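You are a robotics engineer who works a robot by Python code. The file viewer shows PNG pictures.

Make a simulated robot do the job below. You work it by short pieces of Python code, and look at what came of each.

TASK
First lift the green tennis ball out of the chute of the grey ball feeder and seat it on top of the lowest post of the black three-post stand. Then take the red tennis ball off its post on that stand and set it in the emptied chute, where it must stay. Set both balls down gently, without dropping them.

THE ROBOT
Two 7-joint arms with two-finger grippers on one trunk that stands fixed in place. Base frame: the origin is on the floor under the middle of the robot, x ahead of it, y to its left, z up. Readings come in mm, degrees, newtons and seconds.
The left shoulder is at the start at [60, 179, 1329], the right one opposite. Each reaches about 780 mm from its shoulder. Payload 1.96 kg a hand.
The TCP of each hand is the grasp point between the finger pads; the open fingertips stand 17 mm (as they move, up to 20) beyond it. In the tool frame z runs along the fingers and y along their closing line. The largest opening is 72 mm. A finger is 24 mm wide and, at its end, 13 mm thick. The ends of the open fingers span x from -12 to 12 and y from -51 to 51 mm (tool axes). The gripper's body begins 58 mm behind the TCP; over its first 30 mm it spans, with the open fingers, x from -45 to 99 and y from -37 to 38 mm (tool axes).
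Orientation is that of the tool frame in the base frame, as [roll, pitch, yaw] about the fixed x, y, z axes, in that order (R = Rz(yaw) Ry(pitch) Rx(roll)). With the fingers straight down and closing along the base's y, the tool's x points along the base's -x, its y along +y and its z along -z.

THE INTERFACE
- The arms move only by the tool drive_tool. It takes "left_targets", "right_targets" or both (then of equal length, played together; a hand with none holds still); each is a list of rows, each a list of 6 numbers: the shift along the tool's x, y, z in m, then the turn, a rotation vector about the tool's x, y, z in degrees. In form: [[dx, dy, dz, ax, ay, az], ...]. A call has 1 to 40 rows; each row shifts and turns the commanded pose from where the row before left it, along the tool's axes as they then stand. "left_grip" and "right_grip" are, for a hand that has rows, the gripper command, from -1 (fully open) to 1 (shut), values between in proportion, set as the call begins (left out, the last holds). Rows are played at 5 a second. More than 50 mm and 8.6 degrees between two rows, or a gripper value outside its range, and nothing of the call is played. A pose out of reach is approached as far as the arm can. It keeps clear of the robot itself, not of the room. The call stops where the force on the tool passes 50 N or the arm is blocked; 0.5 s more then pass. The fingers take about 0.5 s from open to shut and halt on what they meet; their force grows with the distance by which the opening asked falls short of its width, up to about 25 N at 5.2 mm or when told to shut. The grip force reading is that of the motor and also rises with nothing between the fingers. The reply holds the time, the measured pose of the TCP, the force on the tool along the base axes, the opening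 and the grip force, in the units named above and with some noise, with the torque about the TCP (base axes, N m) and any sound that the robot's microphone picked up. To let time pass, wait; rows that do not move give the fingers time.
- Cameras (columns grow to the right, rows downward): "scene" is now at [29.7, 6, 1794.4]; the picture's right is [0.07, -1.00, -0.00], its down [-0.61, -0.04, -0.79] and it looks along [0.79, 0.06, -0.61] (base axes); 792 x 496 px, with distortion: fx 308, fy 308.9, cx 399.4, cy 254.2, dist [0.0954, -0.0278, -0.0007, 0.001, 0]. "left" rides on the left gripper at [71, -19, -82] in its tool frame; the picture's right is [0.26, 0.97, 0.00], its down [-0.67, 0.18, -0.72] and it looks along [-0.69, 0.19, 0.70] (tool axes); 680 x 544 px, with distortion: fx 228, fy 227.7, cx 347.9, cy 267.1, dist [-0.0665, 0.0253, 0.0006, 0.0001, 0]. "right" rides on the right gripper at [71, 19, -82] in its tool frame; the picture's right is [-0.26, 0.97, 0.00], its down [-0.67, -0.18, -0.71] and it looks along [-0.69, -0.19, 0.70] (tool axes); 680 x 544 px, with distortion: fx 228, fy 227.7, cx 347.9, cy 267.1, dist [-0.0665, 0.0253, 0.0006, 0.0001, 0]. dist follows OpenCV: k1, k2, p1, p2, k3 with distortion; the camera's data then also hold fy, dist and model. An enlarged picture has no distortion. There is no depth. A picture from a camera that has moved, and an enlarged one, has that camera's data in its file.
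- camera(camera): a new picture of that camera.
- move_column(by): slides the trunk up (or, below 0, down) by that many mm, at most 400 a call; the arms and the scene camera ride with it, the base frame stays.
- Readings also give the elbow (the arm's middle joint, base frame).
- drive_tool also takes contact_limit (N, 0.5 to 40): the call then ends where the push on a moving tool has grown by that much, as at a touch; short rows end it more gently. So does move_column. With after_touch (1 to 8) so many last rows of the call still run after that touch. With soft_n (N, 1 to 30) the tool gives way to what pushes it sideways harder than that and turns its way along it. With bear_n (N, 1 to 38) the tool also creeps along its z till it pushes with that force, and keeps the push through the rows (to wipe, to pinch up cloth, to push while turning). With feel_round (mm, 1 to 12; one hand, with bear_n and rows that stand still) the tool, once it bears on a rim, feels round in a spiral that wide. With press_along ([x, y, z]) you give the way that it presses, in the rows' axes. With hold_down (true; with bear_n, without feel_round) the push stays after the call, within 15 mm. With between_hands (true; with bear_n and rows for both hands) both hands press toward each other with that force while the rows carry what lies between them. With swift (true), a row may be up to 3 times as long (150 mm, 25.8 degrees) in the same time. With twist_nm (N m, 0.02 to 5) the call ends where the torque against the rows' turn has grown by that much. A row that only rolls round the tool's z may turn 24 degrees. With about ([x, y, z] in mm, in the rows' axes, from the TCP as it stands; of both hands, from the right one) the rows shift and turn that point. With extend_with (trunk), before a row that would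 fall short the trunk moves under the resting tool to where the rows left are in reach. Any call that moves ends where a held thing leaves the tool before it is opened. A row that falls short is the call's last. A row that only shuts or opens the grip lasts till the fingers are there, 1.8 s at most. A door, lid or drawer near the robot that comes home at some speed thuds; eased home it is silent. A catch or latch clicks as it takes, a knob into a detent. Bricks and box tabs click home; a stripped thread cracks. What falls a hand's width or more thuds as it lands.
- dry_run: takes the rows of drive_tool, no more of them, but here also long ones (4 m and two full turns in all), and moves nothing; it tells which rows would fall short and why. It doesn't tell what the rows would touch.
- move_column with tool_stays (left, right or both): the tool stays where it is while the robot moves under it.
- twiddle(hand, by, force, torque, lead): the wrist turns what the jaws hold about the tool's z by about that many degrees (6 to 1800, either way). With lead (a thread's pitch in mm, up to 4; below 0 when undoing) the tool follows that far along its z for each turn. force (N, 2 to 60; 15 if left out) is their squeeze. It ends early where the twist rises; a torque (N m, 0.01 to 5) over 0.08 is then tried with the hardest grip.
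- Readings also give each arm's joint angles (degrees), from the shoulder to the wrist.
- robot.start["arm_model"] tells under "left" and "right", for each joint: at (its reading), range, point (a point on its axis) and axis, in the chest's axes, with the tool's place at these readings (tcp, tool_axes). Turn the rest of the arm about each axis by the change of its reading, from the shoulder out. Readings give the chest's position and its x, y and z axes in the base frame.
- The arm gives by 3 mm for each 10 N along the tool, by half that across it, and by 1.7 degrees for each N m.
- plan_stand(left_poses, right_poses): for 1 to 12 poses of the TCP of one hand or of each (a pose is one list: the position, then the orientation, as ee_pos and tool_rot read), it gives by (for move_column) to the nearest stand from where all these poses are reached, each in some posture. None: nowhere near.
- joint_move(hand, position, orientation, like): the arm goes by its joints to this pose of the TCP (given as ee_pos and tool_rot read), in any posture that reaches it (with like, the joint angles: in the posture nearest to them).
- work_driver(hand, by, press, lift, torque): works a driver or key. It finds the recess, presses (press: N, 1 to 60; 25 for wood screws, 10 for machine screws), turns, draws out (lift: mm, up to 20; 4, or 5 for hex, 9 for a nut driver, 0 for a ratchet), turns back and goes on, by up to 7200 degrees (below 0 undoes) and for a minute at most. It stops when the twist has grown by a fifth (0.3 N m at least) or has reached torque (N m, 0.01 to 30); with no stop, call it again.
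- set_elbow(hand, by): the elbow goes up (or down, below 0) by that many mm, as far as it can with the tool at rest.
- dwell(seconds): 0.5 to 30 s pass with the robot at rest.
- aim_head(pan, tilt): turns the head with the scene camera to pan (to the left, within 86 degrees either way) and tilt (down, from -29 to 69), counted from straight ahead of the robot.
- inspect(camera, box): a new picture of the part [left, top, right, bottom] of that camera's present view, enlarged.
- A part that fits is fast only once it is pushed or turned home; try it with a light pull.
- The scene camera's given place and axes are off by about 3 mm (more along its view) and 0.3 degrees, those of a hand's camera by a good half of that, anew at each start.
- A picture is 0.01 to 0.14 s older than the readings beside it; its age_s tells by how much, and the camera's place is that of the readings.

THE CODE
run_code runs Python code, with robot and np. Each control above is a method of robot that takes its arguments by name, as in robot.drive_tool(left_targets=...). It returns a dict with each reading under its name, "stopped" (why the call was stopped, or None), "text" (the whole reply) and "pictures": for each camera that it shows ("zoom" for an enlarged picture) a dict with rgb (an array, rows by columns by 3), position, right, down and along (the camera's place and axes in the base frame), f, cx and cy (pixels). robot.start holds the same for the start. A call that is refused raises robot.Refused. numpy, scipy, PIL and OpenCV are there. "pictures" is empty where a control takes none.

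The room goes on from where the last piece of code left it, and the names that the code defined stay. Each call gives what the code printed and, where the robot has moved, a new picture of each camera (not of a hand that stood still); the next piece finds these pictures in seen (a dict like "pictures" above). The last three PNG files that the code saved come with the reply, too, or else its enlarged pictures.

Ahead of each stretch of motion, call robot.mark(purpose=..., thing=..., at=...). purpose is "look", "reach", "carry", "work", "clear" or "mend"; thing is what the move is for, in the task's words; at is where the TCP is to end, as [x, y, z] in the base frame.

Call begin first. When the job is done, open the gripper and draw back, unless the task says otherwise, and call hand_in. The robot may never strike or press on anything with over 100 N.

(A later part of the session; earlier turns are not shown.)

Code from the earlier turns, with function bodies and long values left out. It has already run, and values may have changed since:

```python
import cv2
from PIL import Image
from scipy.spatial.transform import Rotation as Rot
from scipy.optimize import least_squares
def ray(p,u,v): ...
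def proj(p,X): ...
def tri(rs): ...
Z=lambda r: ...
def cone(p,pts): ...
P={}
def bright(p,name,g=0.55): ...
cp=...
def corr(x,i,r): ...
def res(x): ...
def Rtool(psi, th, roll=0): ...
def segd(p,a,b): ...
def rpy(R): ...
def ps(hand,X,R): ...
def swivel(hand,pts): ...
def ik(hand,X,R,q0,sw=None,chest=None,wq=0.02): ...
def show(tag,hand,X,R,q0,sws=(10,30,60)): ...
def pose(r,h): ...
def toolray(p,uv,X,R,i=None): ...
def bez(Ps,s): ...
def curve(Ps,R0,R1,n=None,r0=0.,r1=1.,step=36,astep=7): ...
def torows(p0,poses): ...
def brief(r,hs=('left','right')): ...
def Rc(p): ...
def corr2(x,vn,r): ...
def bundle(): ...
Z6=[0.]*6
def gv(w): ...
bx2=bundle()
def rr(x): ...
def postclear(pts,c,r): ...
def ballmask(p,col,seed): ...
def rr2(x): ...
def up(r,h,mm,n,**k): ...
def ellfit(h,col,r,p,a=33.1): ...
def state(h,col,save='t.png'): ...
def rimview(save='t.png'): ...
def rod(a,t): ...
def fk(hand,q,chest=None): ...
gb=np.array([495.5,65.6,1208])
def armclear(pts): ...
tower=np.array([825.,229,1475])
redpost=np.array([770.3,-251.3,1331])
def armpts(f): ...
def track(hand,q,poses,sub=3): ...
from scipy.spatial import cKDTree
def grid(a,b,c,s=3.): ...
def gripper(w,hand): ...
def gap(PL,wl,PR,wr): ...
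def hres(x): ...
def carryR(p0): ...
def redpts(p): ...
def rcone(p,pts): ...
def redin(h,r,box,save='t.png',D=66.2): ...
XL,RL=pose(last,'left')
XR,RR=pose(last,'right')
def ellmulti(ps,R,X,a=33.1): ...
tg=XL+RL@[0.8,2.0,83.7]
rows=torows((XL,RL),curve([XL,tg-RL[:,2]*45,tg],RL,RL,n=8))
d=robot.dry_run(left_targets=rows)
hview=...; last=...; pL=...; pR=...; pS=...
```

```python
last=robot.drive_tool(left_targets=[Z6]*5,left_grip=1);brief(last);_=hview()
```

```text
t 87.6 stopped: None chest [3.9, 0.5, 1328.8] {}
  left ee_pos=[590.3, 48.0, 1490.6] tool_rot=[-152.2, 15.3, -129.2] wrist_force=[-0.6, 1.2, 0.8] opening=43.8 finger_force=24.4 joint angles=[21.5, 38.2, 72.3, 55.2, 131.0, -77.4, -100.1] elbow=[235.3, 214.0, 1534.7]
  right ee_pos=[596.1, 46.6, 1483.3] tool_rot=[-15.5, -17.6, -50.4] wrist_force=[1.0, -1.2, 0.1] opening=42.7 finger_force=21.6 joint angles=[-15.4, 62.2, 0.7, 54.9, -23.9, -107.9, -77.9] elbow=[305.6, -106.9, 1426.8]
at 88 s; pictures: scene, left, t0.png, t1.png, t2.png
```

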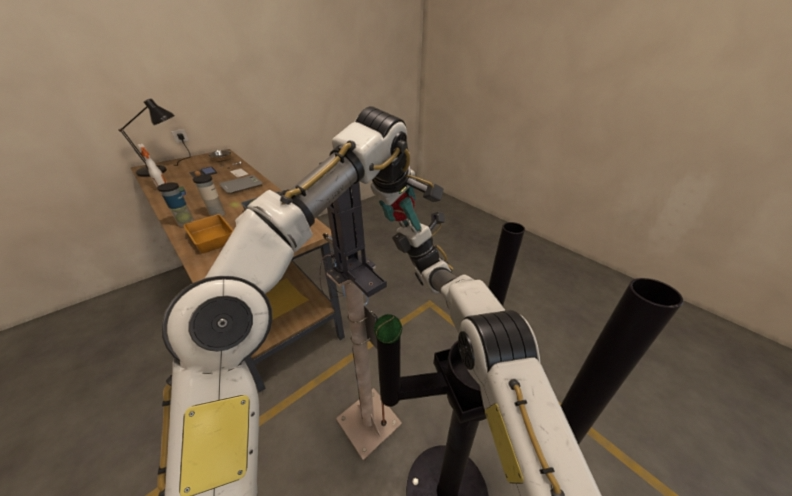

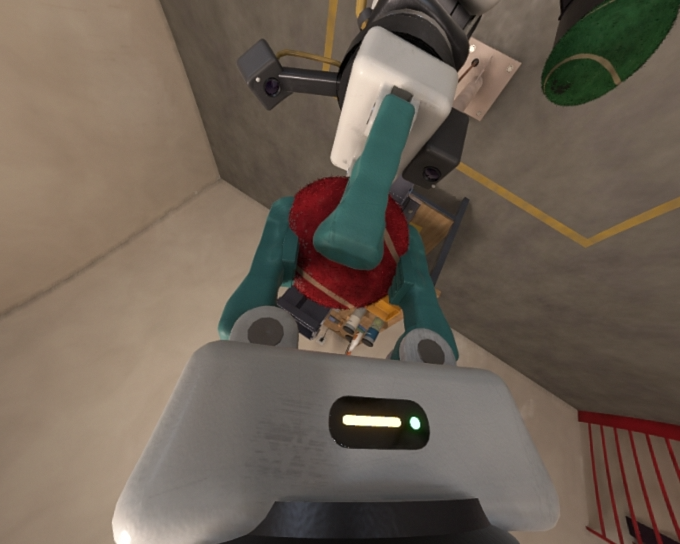

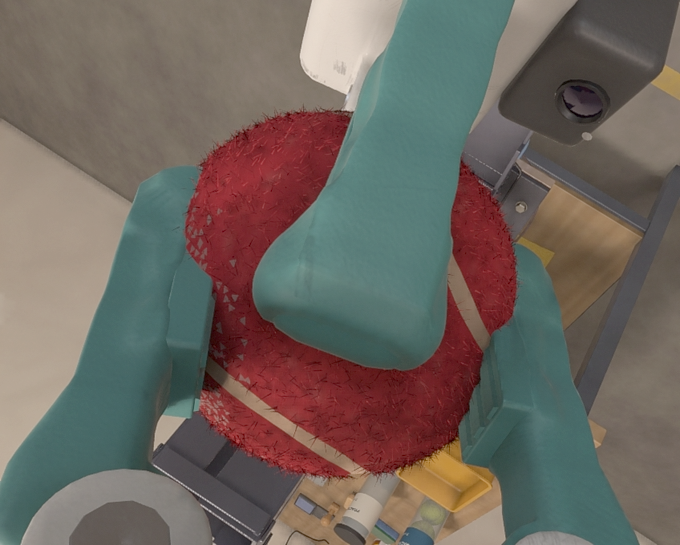

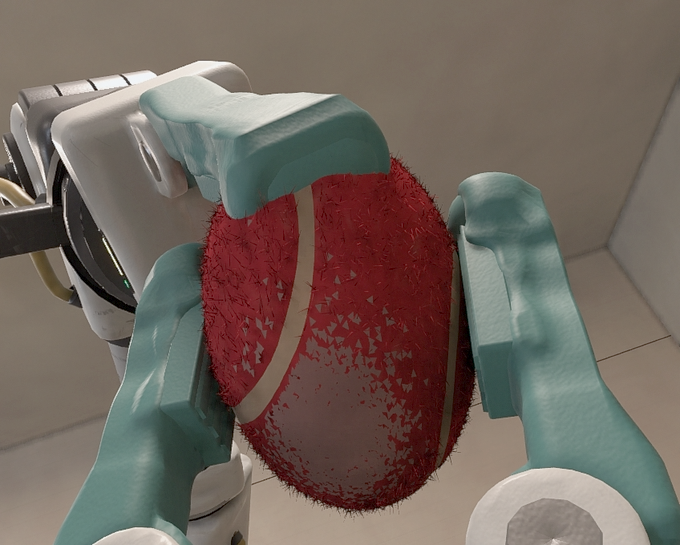

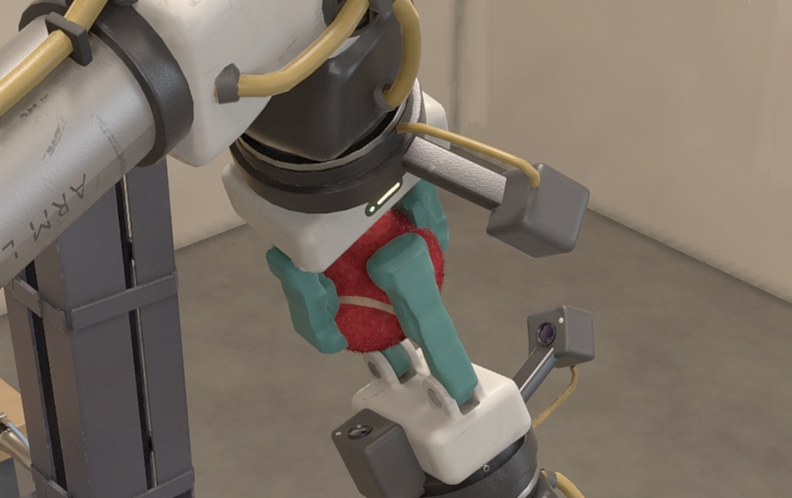

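```python
robot.mark(purpose='clear',thing='red tennis ball',at=[float(a) for a in last['right_ee_pos']])
last=robot.drive_tool(right_targets=[Z6]*4,right_grip=-1);brief(last);pL,pR,pS=hview()
e,B=ellmulti([pL,pR,pS],RL,XL);print(e.round(1),B.round(1),'in right',(RR.T@(B-XR)).round(1))
# right hand's way out, left hand's way to the chute
endR=np.array([615.,-165,1425]);RRe=Rot.from_euler('y',14,degrees=True).as_matrix()@Rot.from_euler('z',-18,degrees=True).as_matrix()@RR
pathR=curve([XR,XR-RR[:,2]*70,XR-RR[:,2]*100+[0,-20,0],endR],RR,RRe,r0=0.25,step=32)
qR=track('right',last['right_joint angles'],pathR)
for (X_,R_),q in zip(pathR,qR):
    f=fk('right',q);print(X_.round(0),q.round(0),'near',round(armclear(f[2])),'green',round(np.linalg.norm(armpts(f)-gb,axis=1).min()),'redpost',round(postclear(X_+gripper(72,'right')@R_.T,redpost,30)),'gap',round(gap((XL,RL),45,(X_,R_),72)),(R_.T@(B-X_)).round(0))
Rg2=Rtool(20,47);chute=np.array([741.,149.2,1146.6]);btl=np.array([-0.5,0,6.3]);preC=chute+[0,0,12]-Rg2@btl
pathC=curve([XL,XL+[70,50,-50],preC+[-45,-15,170],preC+[0,0,60],preC],RL,Rg2,r1=0.7,step=34)
pr=armpts(fk('right',qR[-1]))
for (X_,R_),q in zip(pathC,track('left',last['left_joint angles'],pathC)):
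    f=fk('left',q);g=X_+gripper(45,'left')@R_.T
    print(X_.round(0),q.round(0),'green',round(np.linalg.norm(np.r_[armpts(f)]-gb,axis=1).min()),round(np.linalg.norm(g-gb,axis=1).min()),'tower',round(postclear(g,tower,45)),'arms',round(cKDTree(pr).query(armpts(f))[0].min()))
print(robot.dry_run(left_targets=torows((XL,RL),[(XL,RL)]*len(pathR)+pathC),right_targets=torows((XR,RR),pathR+[pathR[-1]]*len(pathC)))['text'])
```

```text
t 89.3 stopped: None chest [4.0, 0.5, 1328.8] {}
  left ee_pos=[590.2, 47.5, 1490.1] tool_rot=[-152.1, 15.2, -129.3] wrist_force=[-0.3, 0.5, 0.0] opening=45.8 finger_force=23.5 joint angles=[21.5, 38.2, 72.3, 55.2, 131.0, -77.5, -100.0] elbow=[235.3, 214.0, 1534.7]
  right ee_pos=[596.2, 47.0, 1483.2] tool_rot=[-15.6, -17.6, -50.4] wrist_force=[-0.1, 0.1, 0.7] opening=71.9 finger_force=0.0 joint angles=[-15.5, 62.2, 0.7, 54.9, -23.8, -107.8, -77.9] elbow=[305.6, -106.9, 1426.8]
[ 0.7 -0.9  7.3 23. ] [ 594.    45.5 1484.2] in right [ 0.1 -2.8  0.2]
[ 596.   42. 1473.] [ -15.   63.    1.   55.  -24. -109.  -78.] near 200 green 161 redpost 194 gap 20 [-0. -3. 12.]
[ 596.   34. 1457.] [ -15.   65.    0.   56.  -24. -111.  -78.] near 196 green 157 redpost 182 gap 28 [-1. -2. 30.]
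[ 596.   20. 1438.] [ -13.   66.   -0.   56.  -24. -114.  -78.] near 190 green 158 redpost 166 gap 38 [-6.  1. 52.]
[ 5.960e+02 -1.000e+00  1.422e+03] [ -11.   66.   -0.   61.  -24. -115.  -78.] near 180 green 168 redpost 146 gap 57 [-19.   6.  75.]
[ 599.  -29. 1413.] [  -8.   64.   -0.   66.  -25. -115.  -79.] near 165 green 187 redpost 123 gap 70 [-41.  10.  94.]
[ 602.  -58. 1411.] [  -5.   62.    1.   70.  -26. -115.  -79.] near 148 green 209 redpost 102 gap 85 [-69.  14. 106.]
[ 605.  -87. 1412.] [  -2.   60.    1.   74.  -26. -115.  -79.] near 130 green 234 redpost 88 gap 102 [-98.  16. 114.]
[ 608. -113. 1415.] [   1.   58.    1.   77.  -26. -115.  -78.] near 114 green 257 redpost 79 gap 115 [-126.   17.  119.]
[ 611. -136. 1419.] [   3.   56.   -0.   78.  -26. -114.  -77.] near 102 green 278 redpost 77 gap 126 [-151.   16.  121.]
[ 613. -154. 1423.] [   5.   55.   -1.   80.  -25. -113.  -76.] near 91 green 294 redpost 79 gap 136 [-170.   15.  121.]
[ 615. -165. 1425.] [   6.   54.   -1.   80.  -25. -112.  -76.] near 84 green 305 redpost 82 gap 143 [-183.   13.  121.]
[ 599.   54. 1484.] [  20.   40.   71.   54.  129.  -77. -102.] green 294 252 tower 223 arms 226
[ 610.   62. 1473.] [  20.   41.   70.   53.  128.  -77. -105.] green 288 248 tower 209 arms 224
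[ 624.   72. 1458.] [  19.   43.   68.   52.  125.  -75. -108.] green 280 242 tower 191 arms 221
[ 638.   84. 1439.] [  19.   45.   66.   53.  123.  -73. -111.] green 270 236 tower 171 arms 221
[ 653.   95. 1415.] [  19.   47.   64.   54.  120.  -70. -113.] green 249 217 tower 151 arms 223
[ 667.  105. 1388.] [  18.   49.   62.   55.  116.  -67. -115.] green 223 188 tower 132 arms 231
[ 680.  115. 1359.] [  18.   51.   59.   57.  112.  -63. -116.] green 196 162 tower 114 arms 243
[ 692.  124. 1329.] [  17.   54.   56.   58.  108.  -59. -117.] green 172 140 tower 97 arms 261
[ 704.  131. 1299.] [  16.   56.   53.   59.  103.  -56. -117.] green 153 125 tower 82 arms 259
[ 714.  137. 1269.] [  15.   59.   50.   58.   99.  -53. -116.] green 141 110 tower 69 arms 259
[ 722.  141. 1240.] [  14.   63.   48.   56.   98.  -50. -115.] green 138 102 tower 59 arms 267
[ 729.  145. 1215.] [  12.   67.   47.   54.   96.  -48. -115.] green 139 100 tower 52 arms 275
[ 734.  146. 1193.] [  12.   70.   45.   51.   95.  -47. -114.] green 143 103 tower 47 arms 284
[ 736.  147. 1175.] [  11.   72.   45.   50.   94.  -46. -114.] green 146 107 tower 44 arms 291
[ 737.  148. 1163.] [  10.   73.   44.   49.   93.  -45. -113.] green 137 110 tower 44 arms 296
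every row is in reach
at 89 s; pictures: scene, right, t0.png, t1.png, t2.png
```

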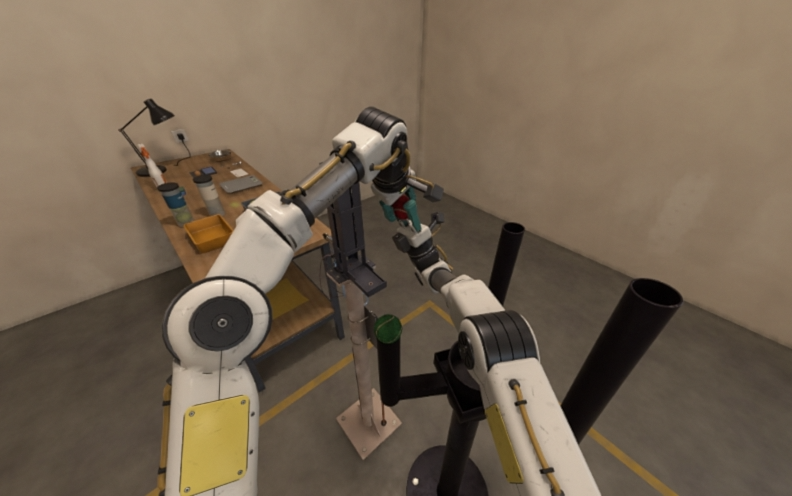

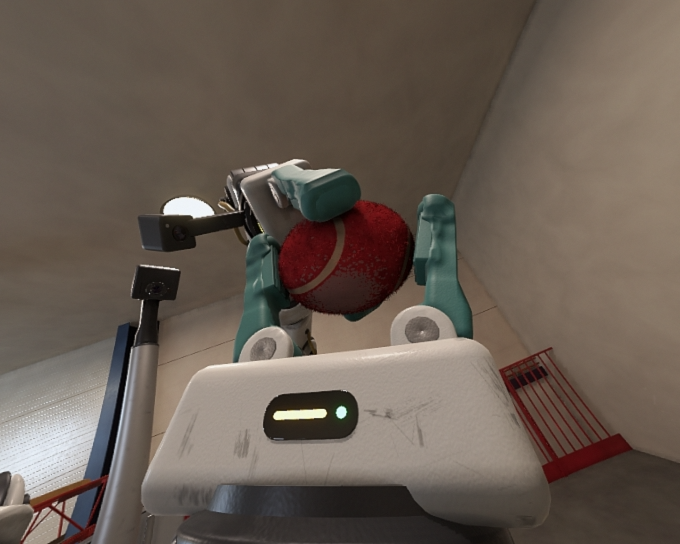

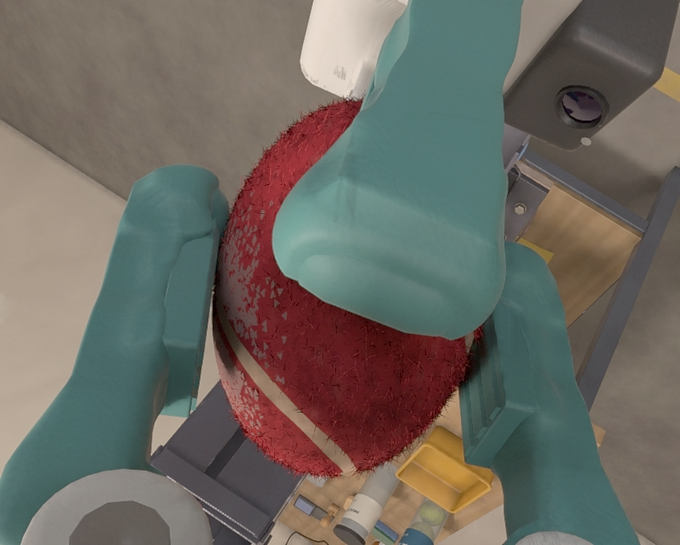

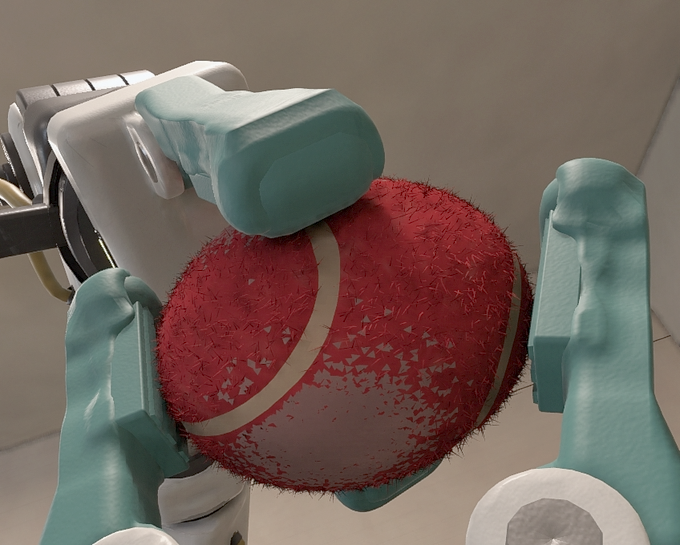

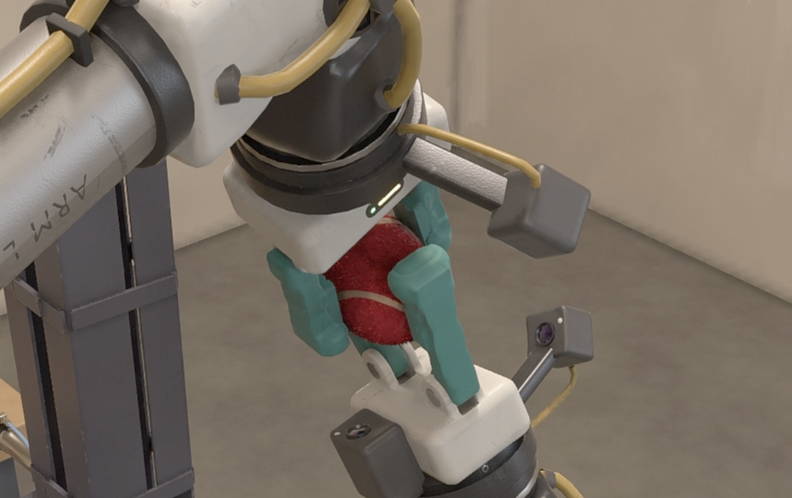

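```python
endR=np.array([640.,-110,1420]);RRe=Rot.from_euler('y',22,degrees=True).as_matrix()@Rot.from_euler('z',-5,degrees=True).as_matrix()@RR
pathR=curve([XR,XR-RR[:,2]*65,XR-RR[:,2]*95+[10,-20,0],endR],RR,RRe,r0=0.1,step=28)
pathC=curve([XL,XL+[70,50,-45],preC+[-45,-15,170],preC+[0,0,60],preC-[0,1,1]],RL,Rg2,r1=0.7,step=32)
a=[(XL,RL)]*4+pathC;b=pathR+[pathR[-1]]*(len(a)-len(pathR))
qa=track('left',last['left_joint angles'],a);qb=track('right',last['right_joint angles'],b)
gaps=[round(gap(x,45,y,72)) for x,y in zip(a,b)];print(gaps)
print('q6',min(q[5] for q in qb),'green',min(np.linalg.norm(armpts(fk('right',q))-gb,axis=1).min() for q in qb),'near',min(armclear(fk('right',q)[2]) for q in qb))
rp=min(postclear(X_+gripper(72,'right')@R_.T,redpost,30) for X_,R_ in pathR);print('redpost',rp)
ra,rb=torows((XL,RL),a),torows((XR,RR),b);d=robot.dry_run(left_targets=ra,right_targets=rb);print(d['text'])
if d['text'].startswith('every') and min(gaps)>15 and rp>45:
    robot.mark(purpose='carry',thing='red tennis ball',at=[float(v) for v in preC-[0,0,18]])
    last=robot.drive_tool(left_targets=ra,right_targets=rb);brief(last);print(preC)
    X,R=pose(last,'left');print('ball',X+R@btl)
    p=Z(robot.inspect(camera='left',box=[215,70,495,330]));im=bright(p,'t.png',.6).copy();p['position']=p['position']+Rc(p)@bx2[6:9]
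    for k in cp:
        u,v=proj(p,P[k])[0];cv2.circle(im,(int(round(u)),int(round(v))),2,(255,255,0),-1)
    Image.fromarray(im).save('t.png')
```

```text
[19, 27, 39, 52, 64, 69, 74, 85, 107, 111, 105, 111, 118, 130, 144, 158, 172, 184, 193, 199]
q6 -112.52086162971312 green 154.61454538947905 near 119.57410608739198
redpost 59.501660964865536
every row is in reach
t 94.3 stopped: None chest [5.0, 0.4, 1328.8] {}
  left ee_pos=[735.5, 150.5, 1165.1] tool_rot=[179.8, 43.3, -160.3] wrist_force=[-0.3, 0.0, 0.3] opening=45.1 finger_force=21.9 joint angles=[10.8, 71.6, 42.7, 51.5, 93.5, -43.9, -111.5] elbow=[325.4, 203.2, 1391.6]
  right ee_pos=[642.2, -111.5, 1417.8] tool_rot=[-33.3, -4.2, -51.8] wrist_force=[1.2, 1.1, 0.4] opening=71.9 finger_force=0.0 joint angles=[0.5, 57.4, -0.1, 74.1, -23.8, -105.3, -64.2] elbow=[307.4, -181.5, 1445.9]
[ 736.61890256  147.60541094 1162.86652914]
ball [ 739.90292043  152.099832   1160.85796874]
at 94 s; pictures: scene, right, left, t.png
```

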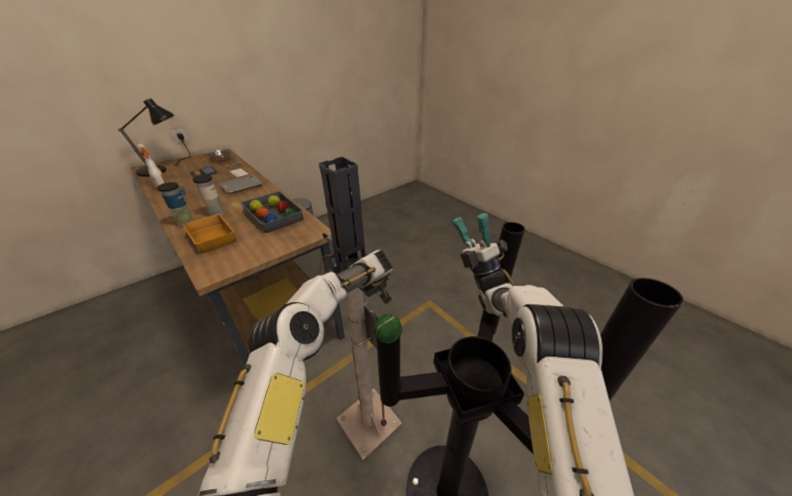

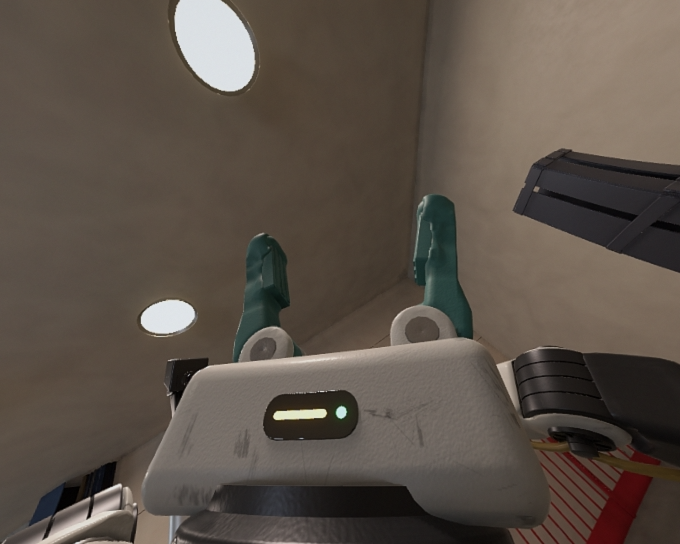

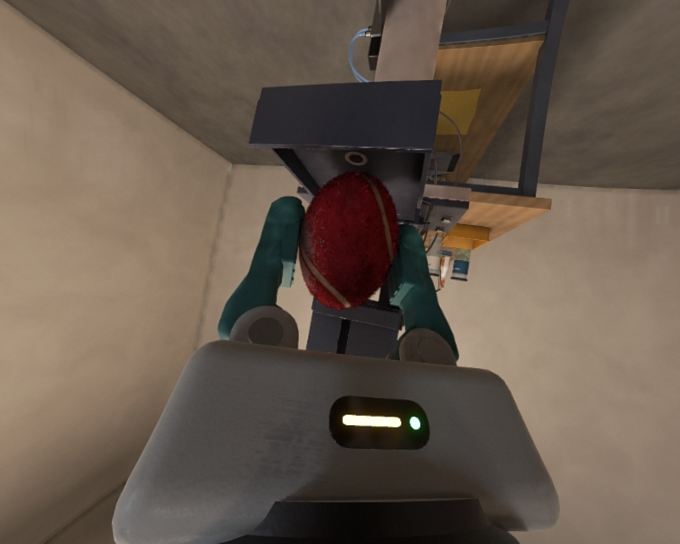

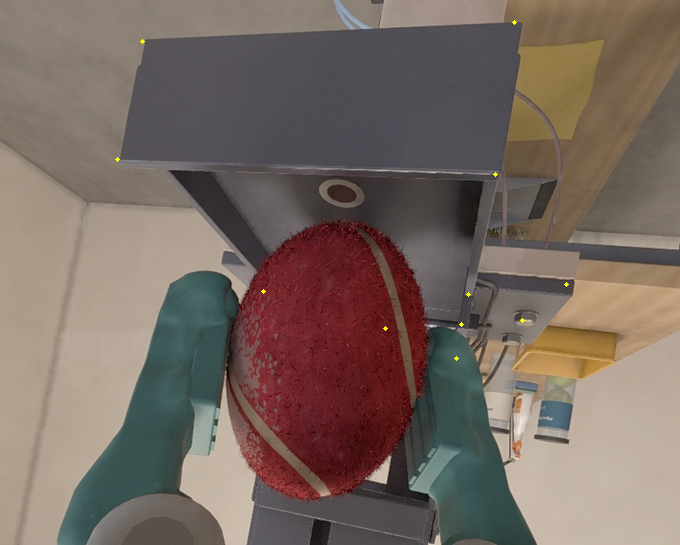

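```python
X,R=pose(last,'left');tg=np.array([737.6,146.0,1144.0])
robot.mark(purpose='carry',thing='red tennis ball',at=[float(v) for v in tg])
last=robot.drive_tool(left_targets=torows((X,R),curve([X,tg+[0,0,12],tg],R,R,n=8)),contact_limit=2.5);brief(last,['left'])
X,R=pose(last,'left');print('ball',X+R@btl)
_=bright(Z(robot.inspect(camera='left',box=[215,90,495,330])),'t.png',.6)
```

```text
t 96.3 stopped: None chest [4.9, 0.4, 1328.7] {}
  left ee_pos=[739.1, 144.3, 1143.1] tool_rot=[179.8, 43.2, -160.3] wrist_force=[-0.6, 0.1, -0.1] opening=45.1 finger_force=21.9 joint angles=[8.6, 75.5, 41.9, 47.3, 92.7, -43.2, -111.4] elbow=[329.7, 192.7, 1370.7]
ball [ 743.49594331  145.89733383 1138.84979918]
at 96 s; pictures: scene, left, t.png
```

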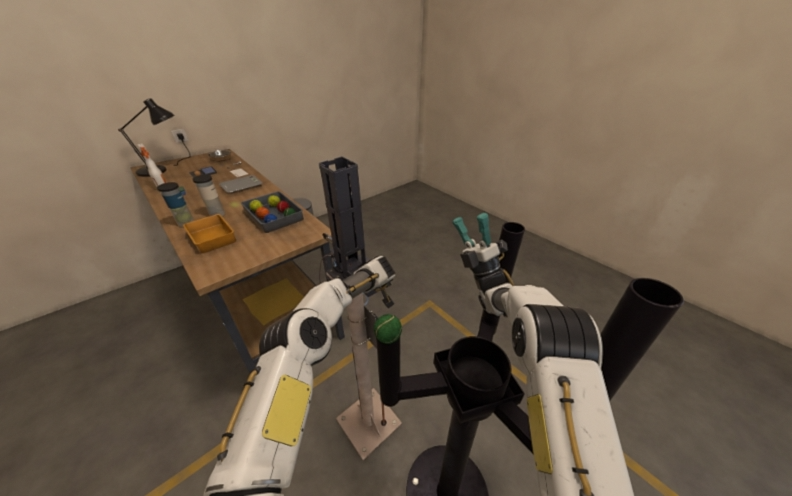

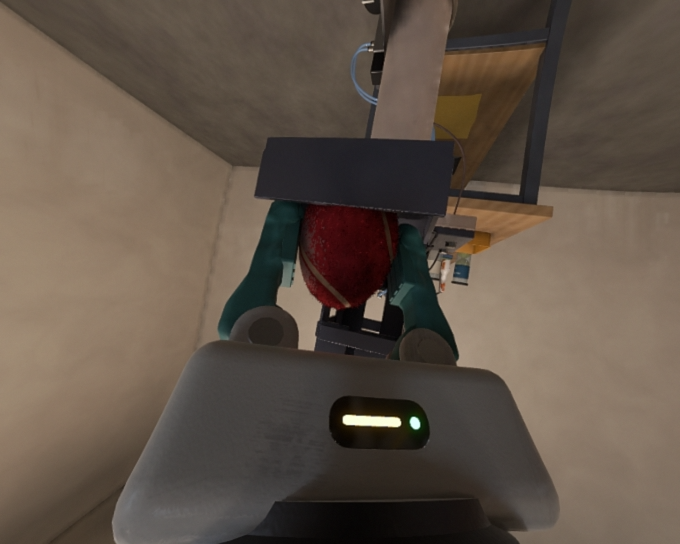

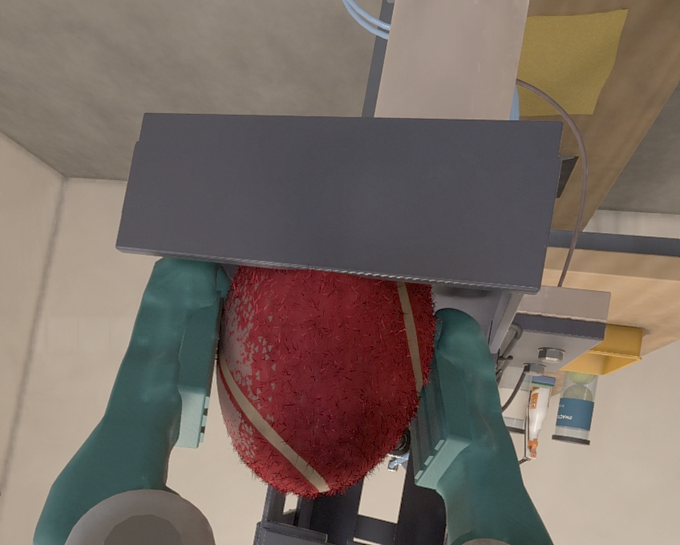

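```python
robot.mark(purpose='clear',thing='red tennis ball',at=[float(v) for v in last['left_ee_pos']])
last=robot.drive_tool(left_targets=[Z6]*4,left_grip=-1);print(last['text'])
B,c=redin('left',last,[225,140,465,332])
```

```text
t: 98.1
left_ee_pos: [739.3, 144.8, 1143.1]
left_tool_rot: [179.7, 43.2, -160.4]
left_wrist_force: [-1.0, -0.3, -0.5]
left_mean force: [-0.07, 0.11, 0.07]
left_torque: [0.0, 0.0, 0.0]
left_opening: 71.7
left_finger_force: 0.5
left_joint angles: [8.6, 75.6, 42.0, 47.1, 92.8, -43.2, -111.7]
left_elbow: [329.7, 192.7, 1370.7]
right_ee_pos: [642.1, -111.7, 1417.9]
right_tool_rot: [-33.3, -4.2, -51.8]
right_wrist_force: [0.6, 0.0, -0.4]
right_mean force: [-0.07, 0.04, -0.06]
right_torque: [0.0, 0.0, 0.0]
right_opening: 71.9
right_finger_force: 0.0
right_joint angles: [0.5, 57.4, -0.1, 74.1, -23.8, -105.3, -64.2]
right_elbow: [307.4, -181.5, 1445.9]
left joints allow a turn about the tool's z of: [60.0, -290.0]
trunk travel left (down, up): [-874.0, 116.0]
chest position: [4.8, 0.2, 1328.8]
chest axes: [[1.0, 0.0, -0.0032], [0.0, 1.0, 0.0001], [0.0032, -0.0001, 1.0]]
head pan, tilt: [4.1, 37.5]
ball [ 742.9  143.6 1146.2] in tool [-4.3 -2.3 -0.2] cam in tool [ 72.  -20.6 -81.7]
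at 98 s; pictures: scene, left, t.png
```

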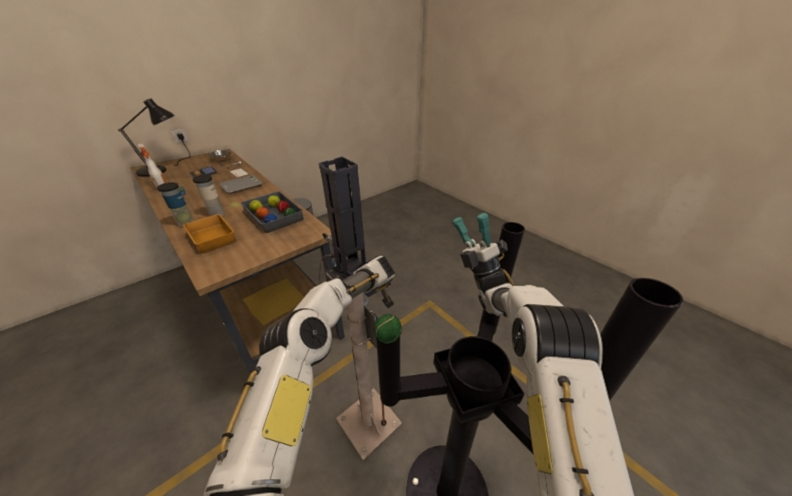

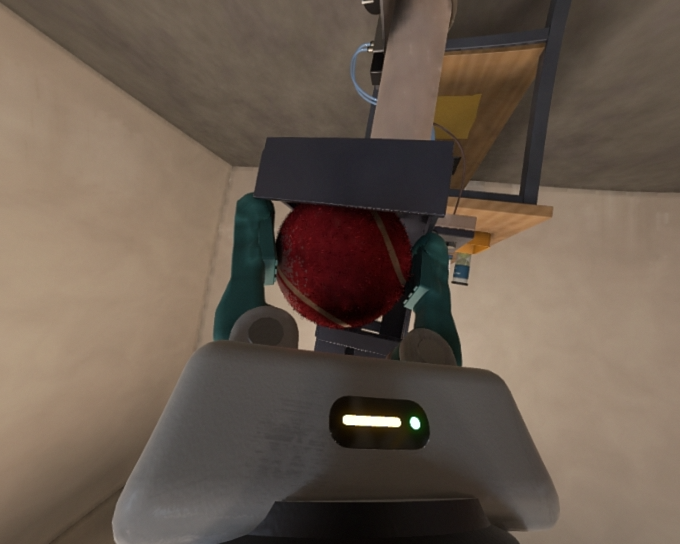

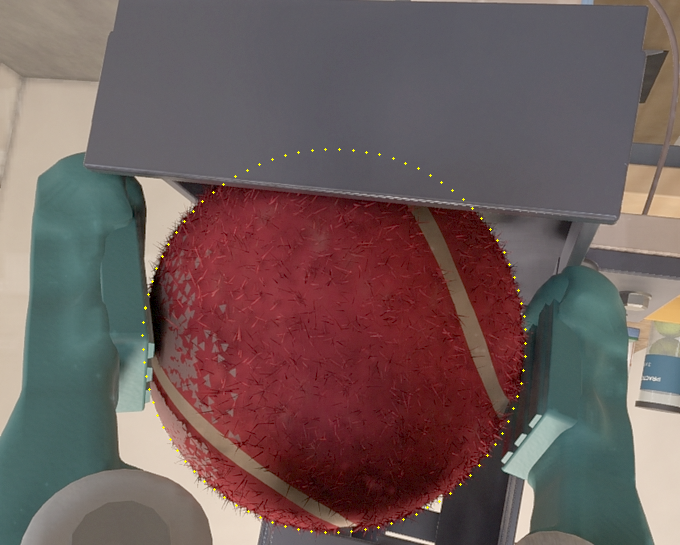

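```python
X,R=pose(last,'left');end=np.array([665.,150,1320])
path=curve([X,X-R[:,2]*50+[0,0,15],X-R[:,2]*75+[0,0,45],end],R,R,step=27)
qs=track('left',last['left_joint angles'],path)
cl=min(np.linalg.norm(X_+gripper(72,'left')@R_.T-gb,axis=1).min() for X_,R_ in path);ca=min(np.linalg.norm(armpts(fk('left',q))-gb,axis=1).min() for q in qs);print(cl,ca)
rows=torows((X,R),path);d=robot.dry_run(left_targets=rows);print(d['text'])
if d['text'].startswith('every') and cl>65:
    robot.mark(purpose='clear',thing='red tennis ball',at=[float(v) for v in end])
    last=robot.drive_tool(left_targets=rows);brief(last)
    last=robot.dwell(seconds=2);print(last['text'])
    _=bright(Z(robot.inspect(camera='scene',box=[320,245,450,365])),'t0.png',.7)
    _=bright(Z(robot.inspect(camera='scene',box=[355,305,425,355])),'t1.png',.6)
```

```text
73.14556823529148 109.1908977136703
every row is in reach
t 100.7 stopped: None chest [3.6, 0.5, 1328.5] {}
  left ee_pos=[664.6, 148.9, 1319.8] tool_rot=[179.7, 43.2, -160.3] wrist_force=[0.0, 0.3, 0.2] opening=71.7 finger_force=0.0 joint angles=[24.3, 44.5, 53.0, 76.4, 103.9, -52.1, -112.5] elbow=[256.3, 236.2, 1506.1]
  right ee_pos=[642.2, -111.4, 1417.8] tool_rot=[-33.3, -4.2, -51.8] wrist_force=[-0.8, -0.3, 0.1] opening=71.9 finger_force=0.1 joint angles=[0.5, 57.5, -0.1, 73.9, -23.8, -105.2, -64.1] elbow=[304.9, -180.6, 1444.6]
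t: 102.7
left_ee_pos: [664.6, 148.9, 1319.7]
left_tool_rot: [179.7, 43.2, -160.3]
left_wrist_force: [0.4, -0.1, 0.6]
left_mean force: [-0.17, -0.05, 0.01]
left_torque: [0.02, 0.04, -0.03]
left_opening: 71.7
left_finger_force: 0.0
left_joint angles: [24.3, 44.5, 53.0, 76.4, 103.9, -52.1, -112.4]
left_elbow: [256.3, 236.2, 1506.1]
right_ee_pos: [642.0, -111.4, 1417.9]
right_tool_rot: [-33.3, -4.2, -51.8]
right_wrist_force: [-0.1, 0.2, 0.9]
right_mean force: [-0.07, 0.0, 0.02]
right_torque: [0.01, -0.04, 0.04]
right_opening: 71.9
right_finger_force: 0.1
right_joint angles: [0.5, 57.5, -0.1, 73.9, -23.8, -105.2, -64.2]
right_elbow: [305.4, -181.3, 1444.0]
trunk travel left (down, up): [-874.0, 116.0]
chest position: [3.6, 0.6, 1328.5]
chest axes: [[1.0, 0.0, -0.0029], [0.0, 1.0, 0.0], [0.0029, 0.0, 1.0]]
head pan, tilt: [4.1, 37.5]
at 103 s; pictures: scene, left, t0.png, t1.png
```

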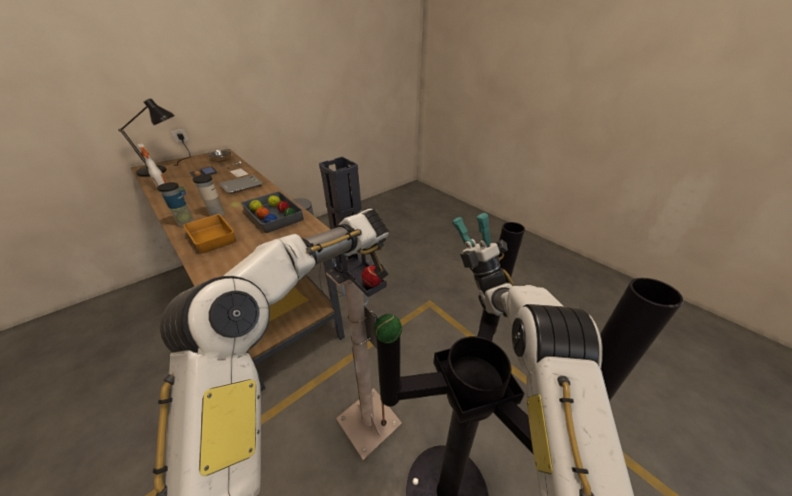

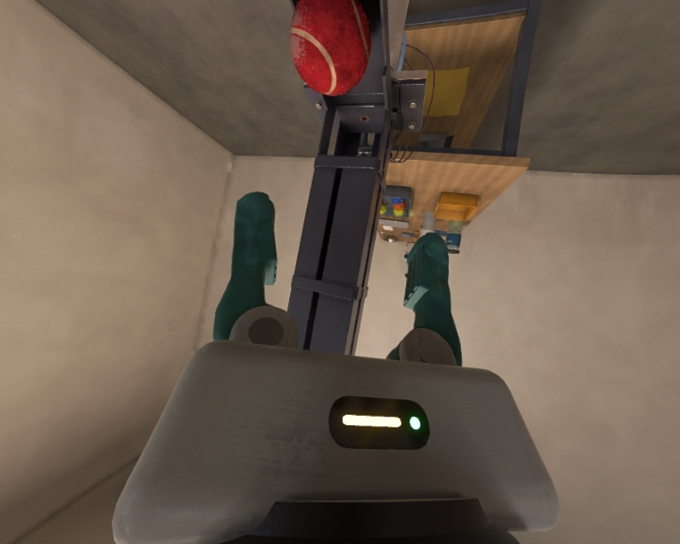

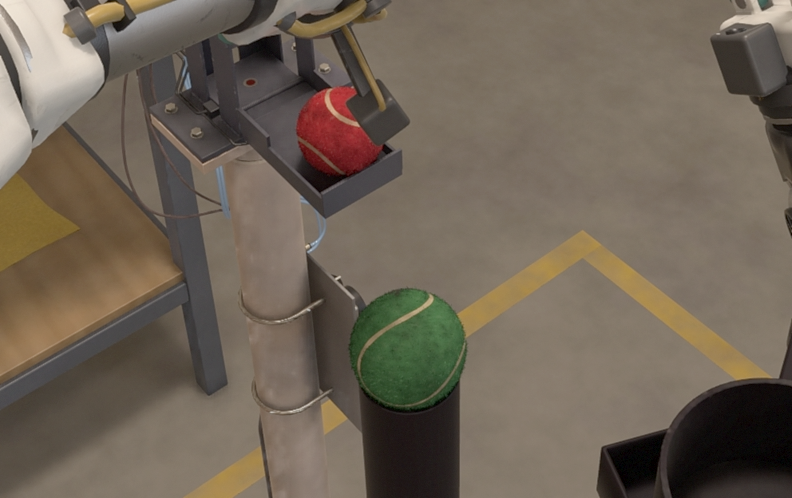

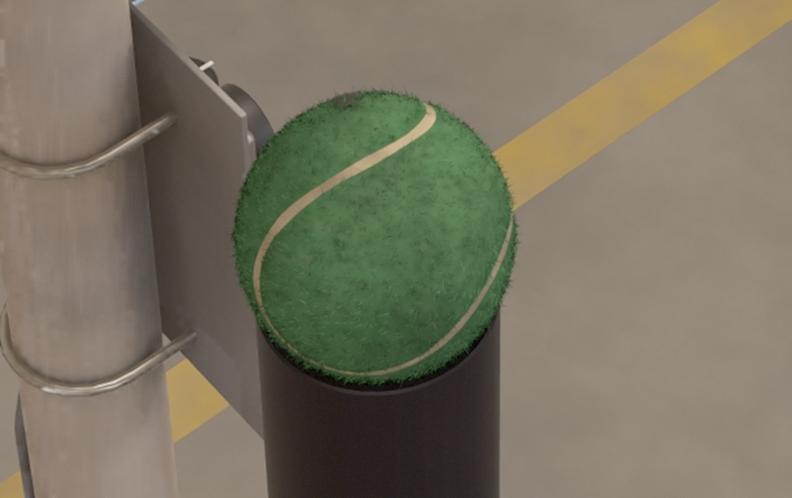

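Request:
hand_in()

```text
Handed in.
```

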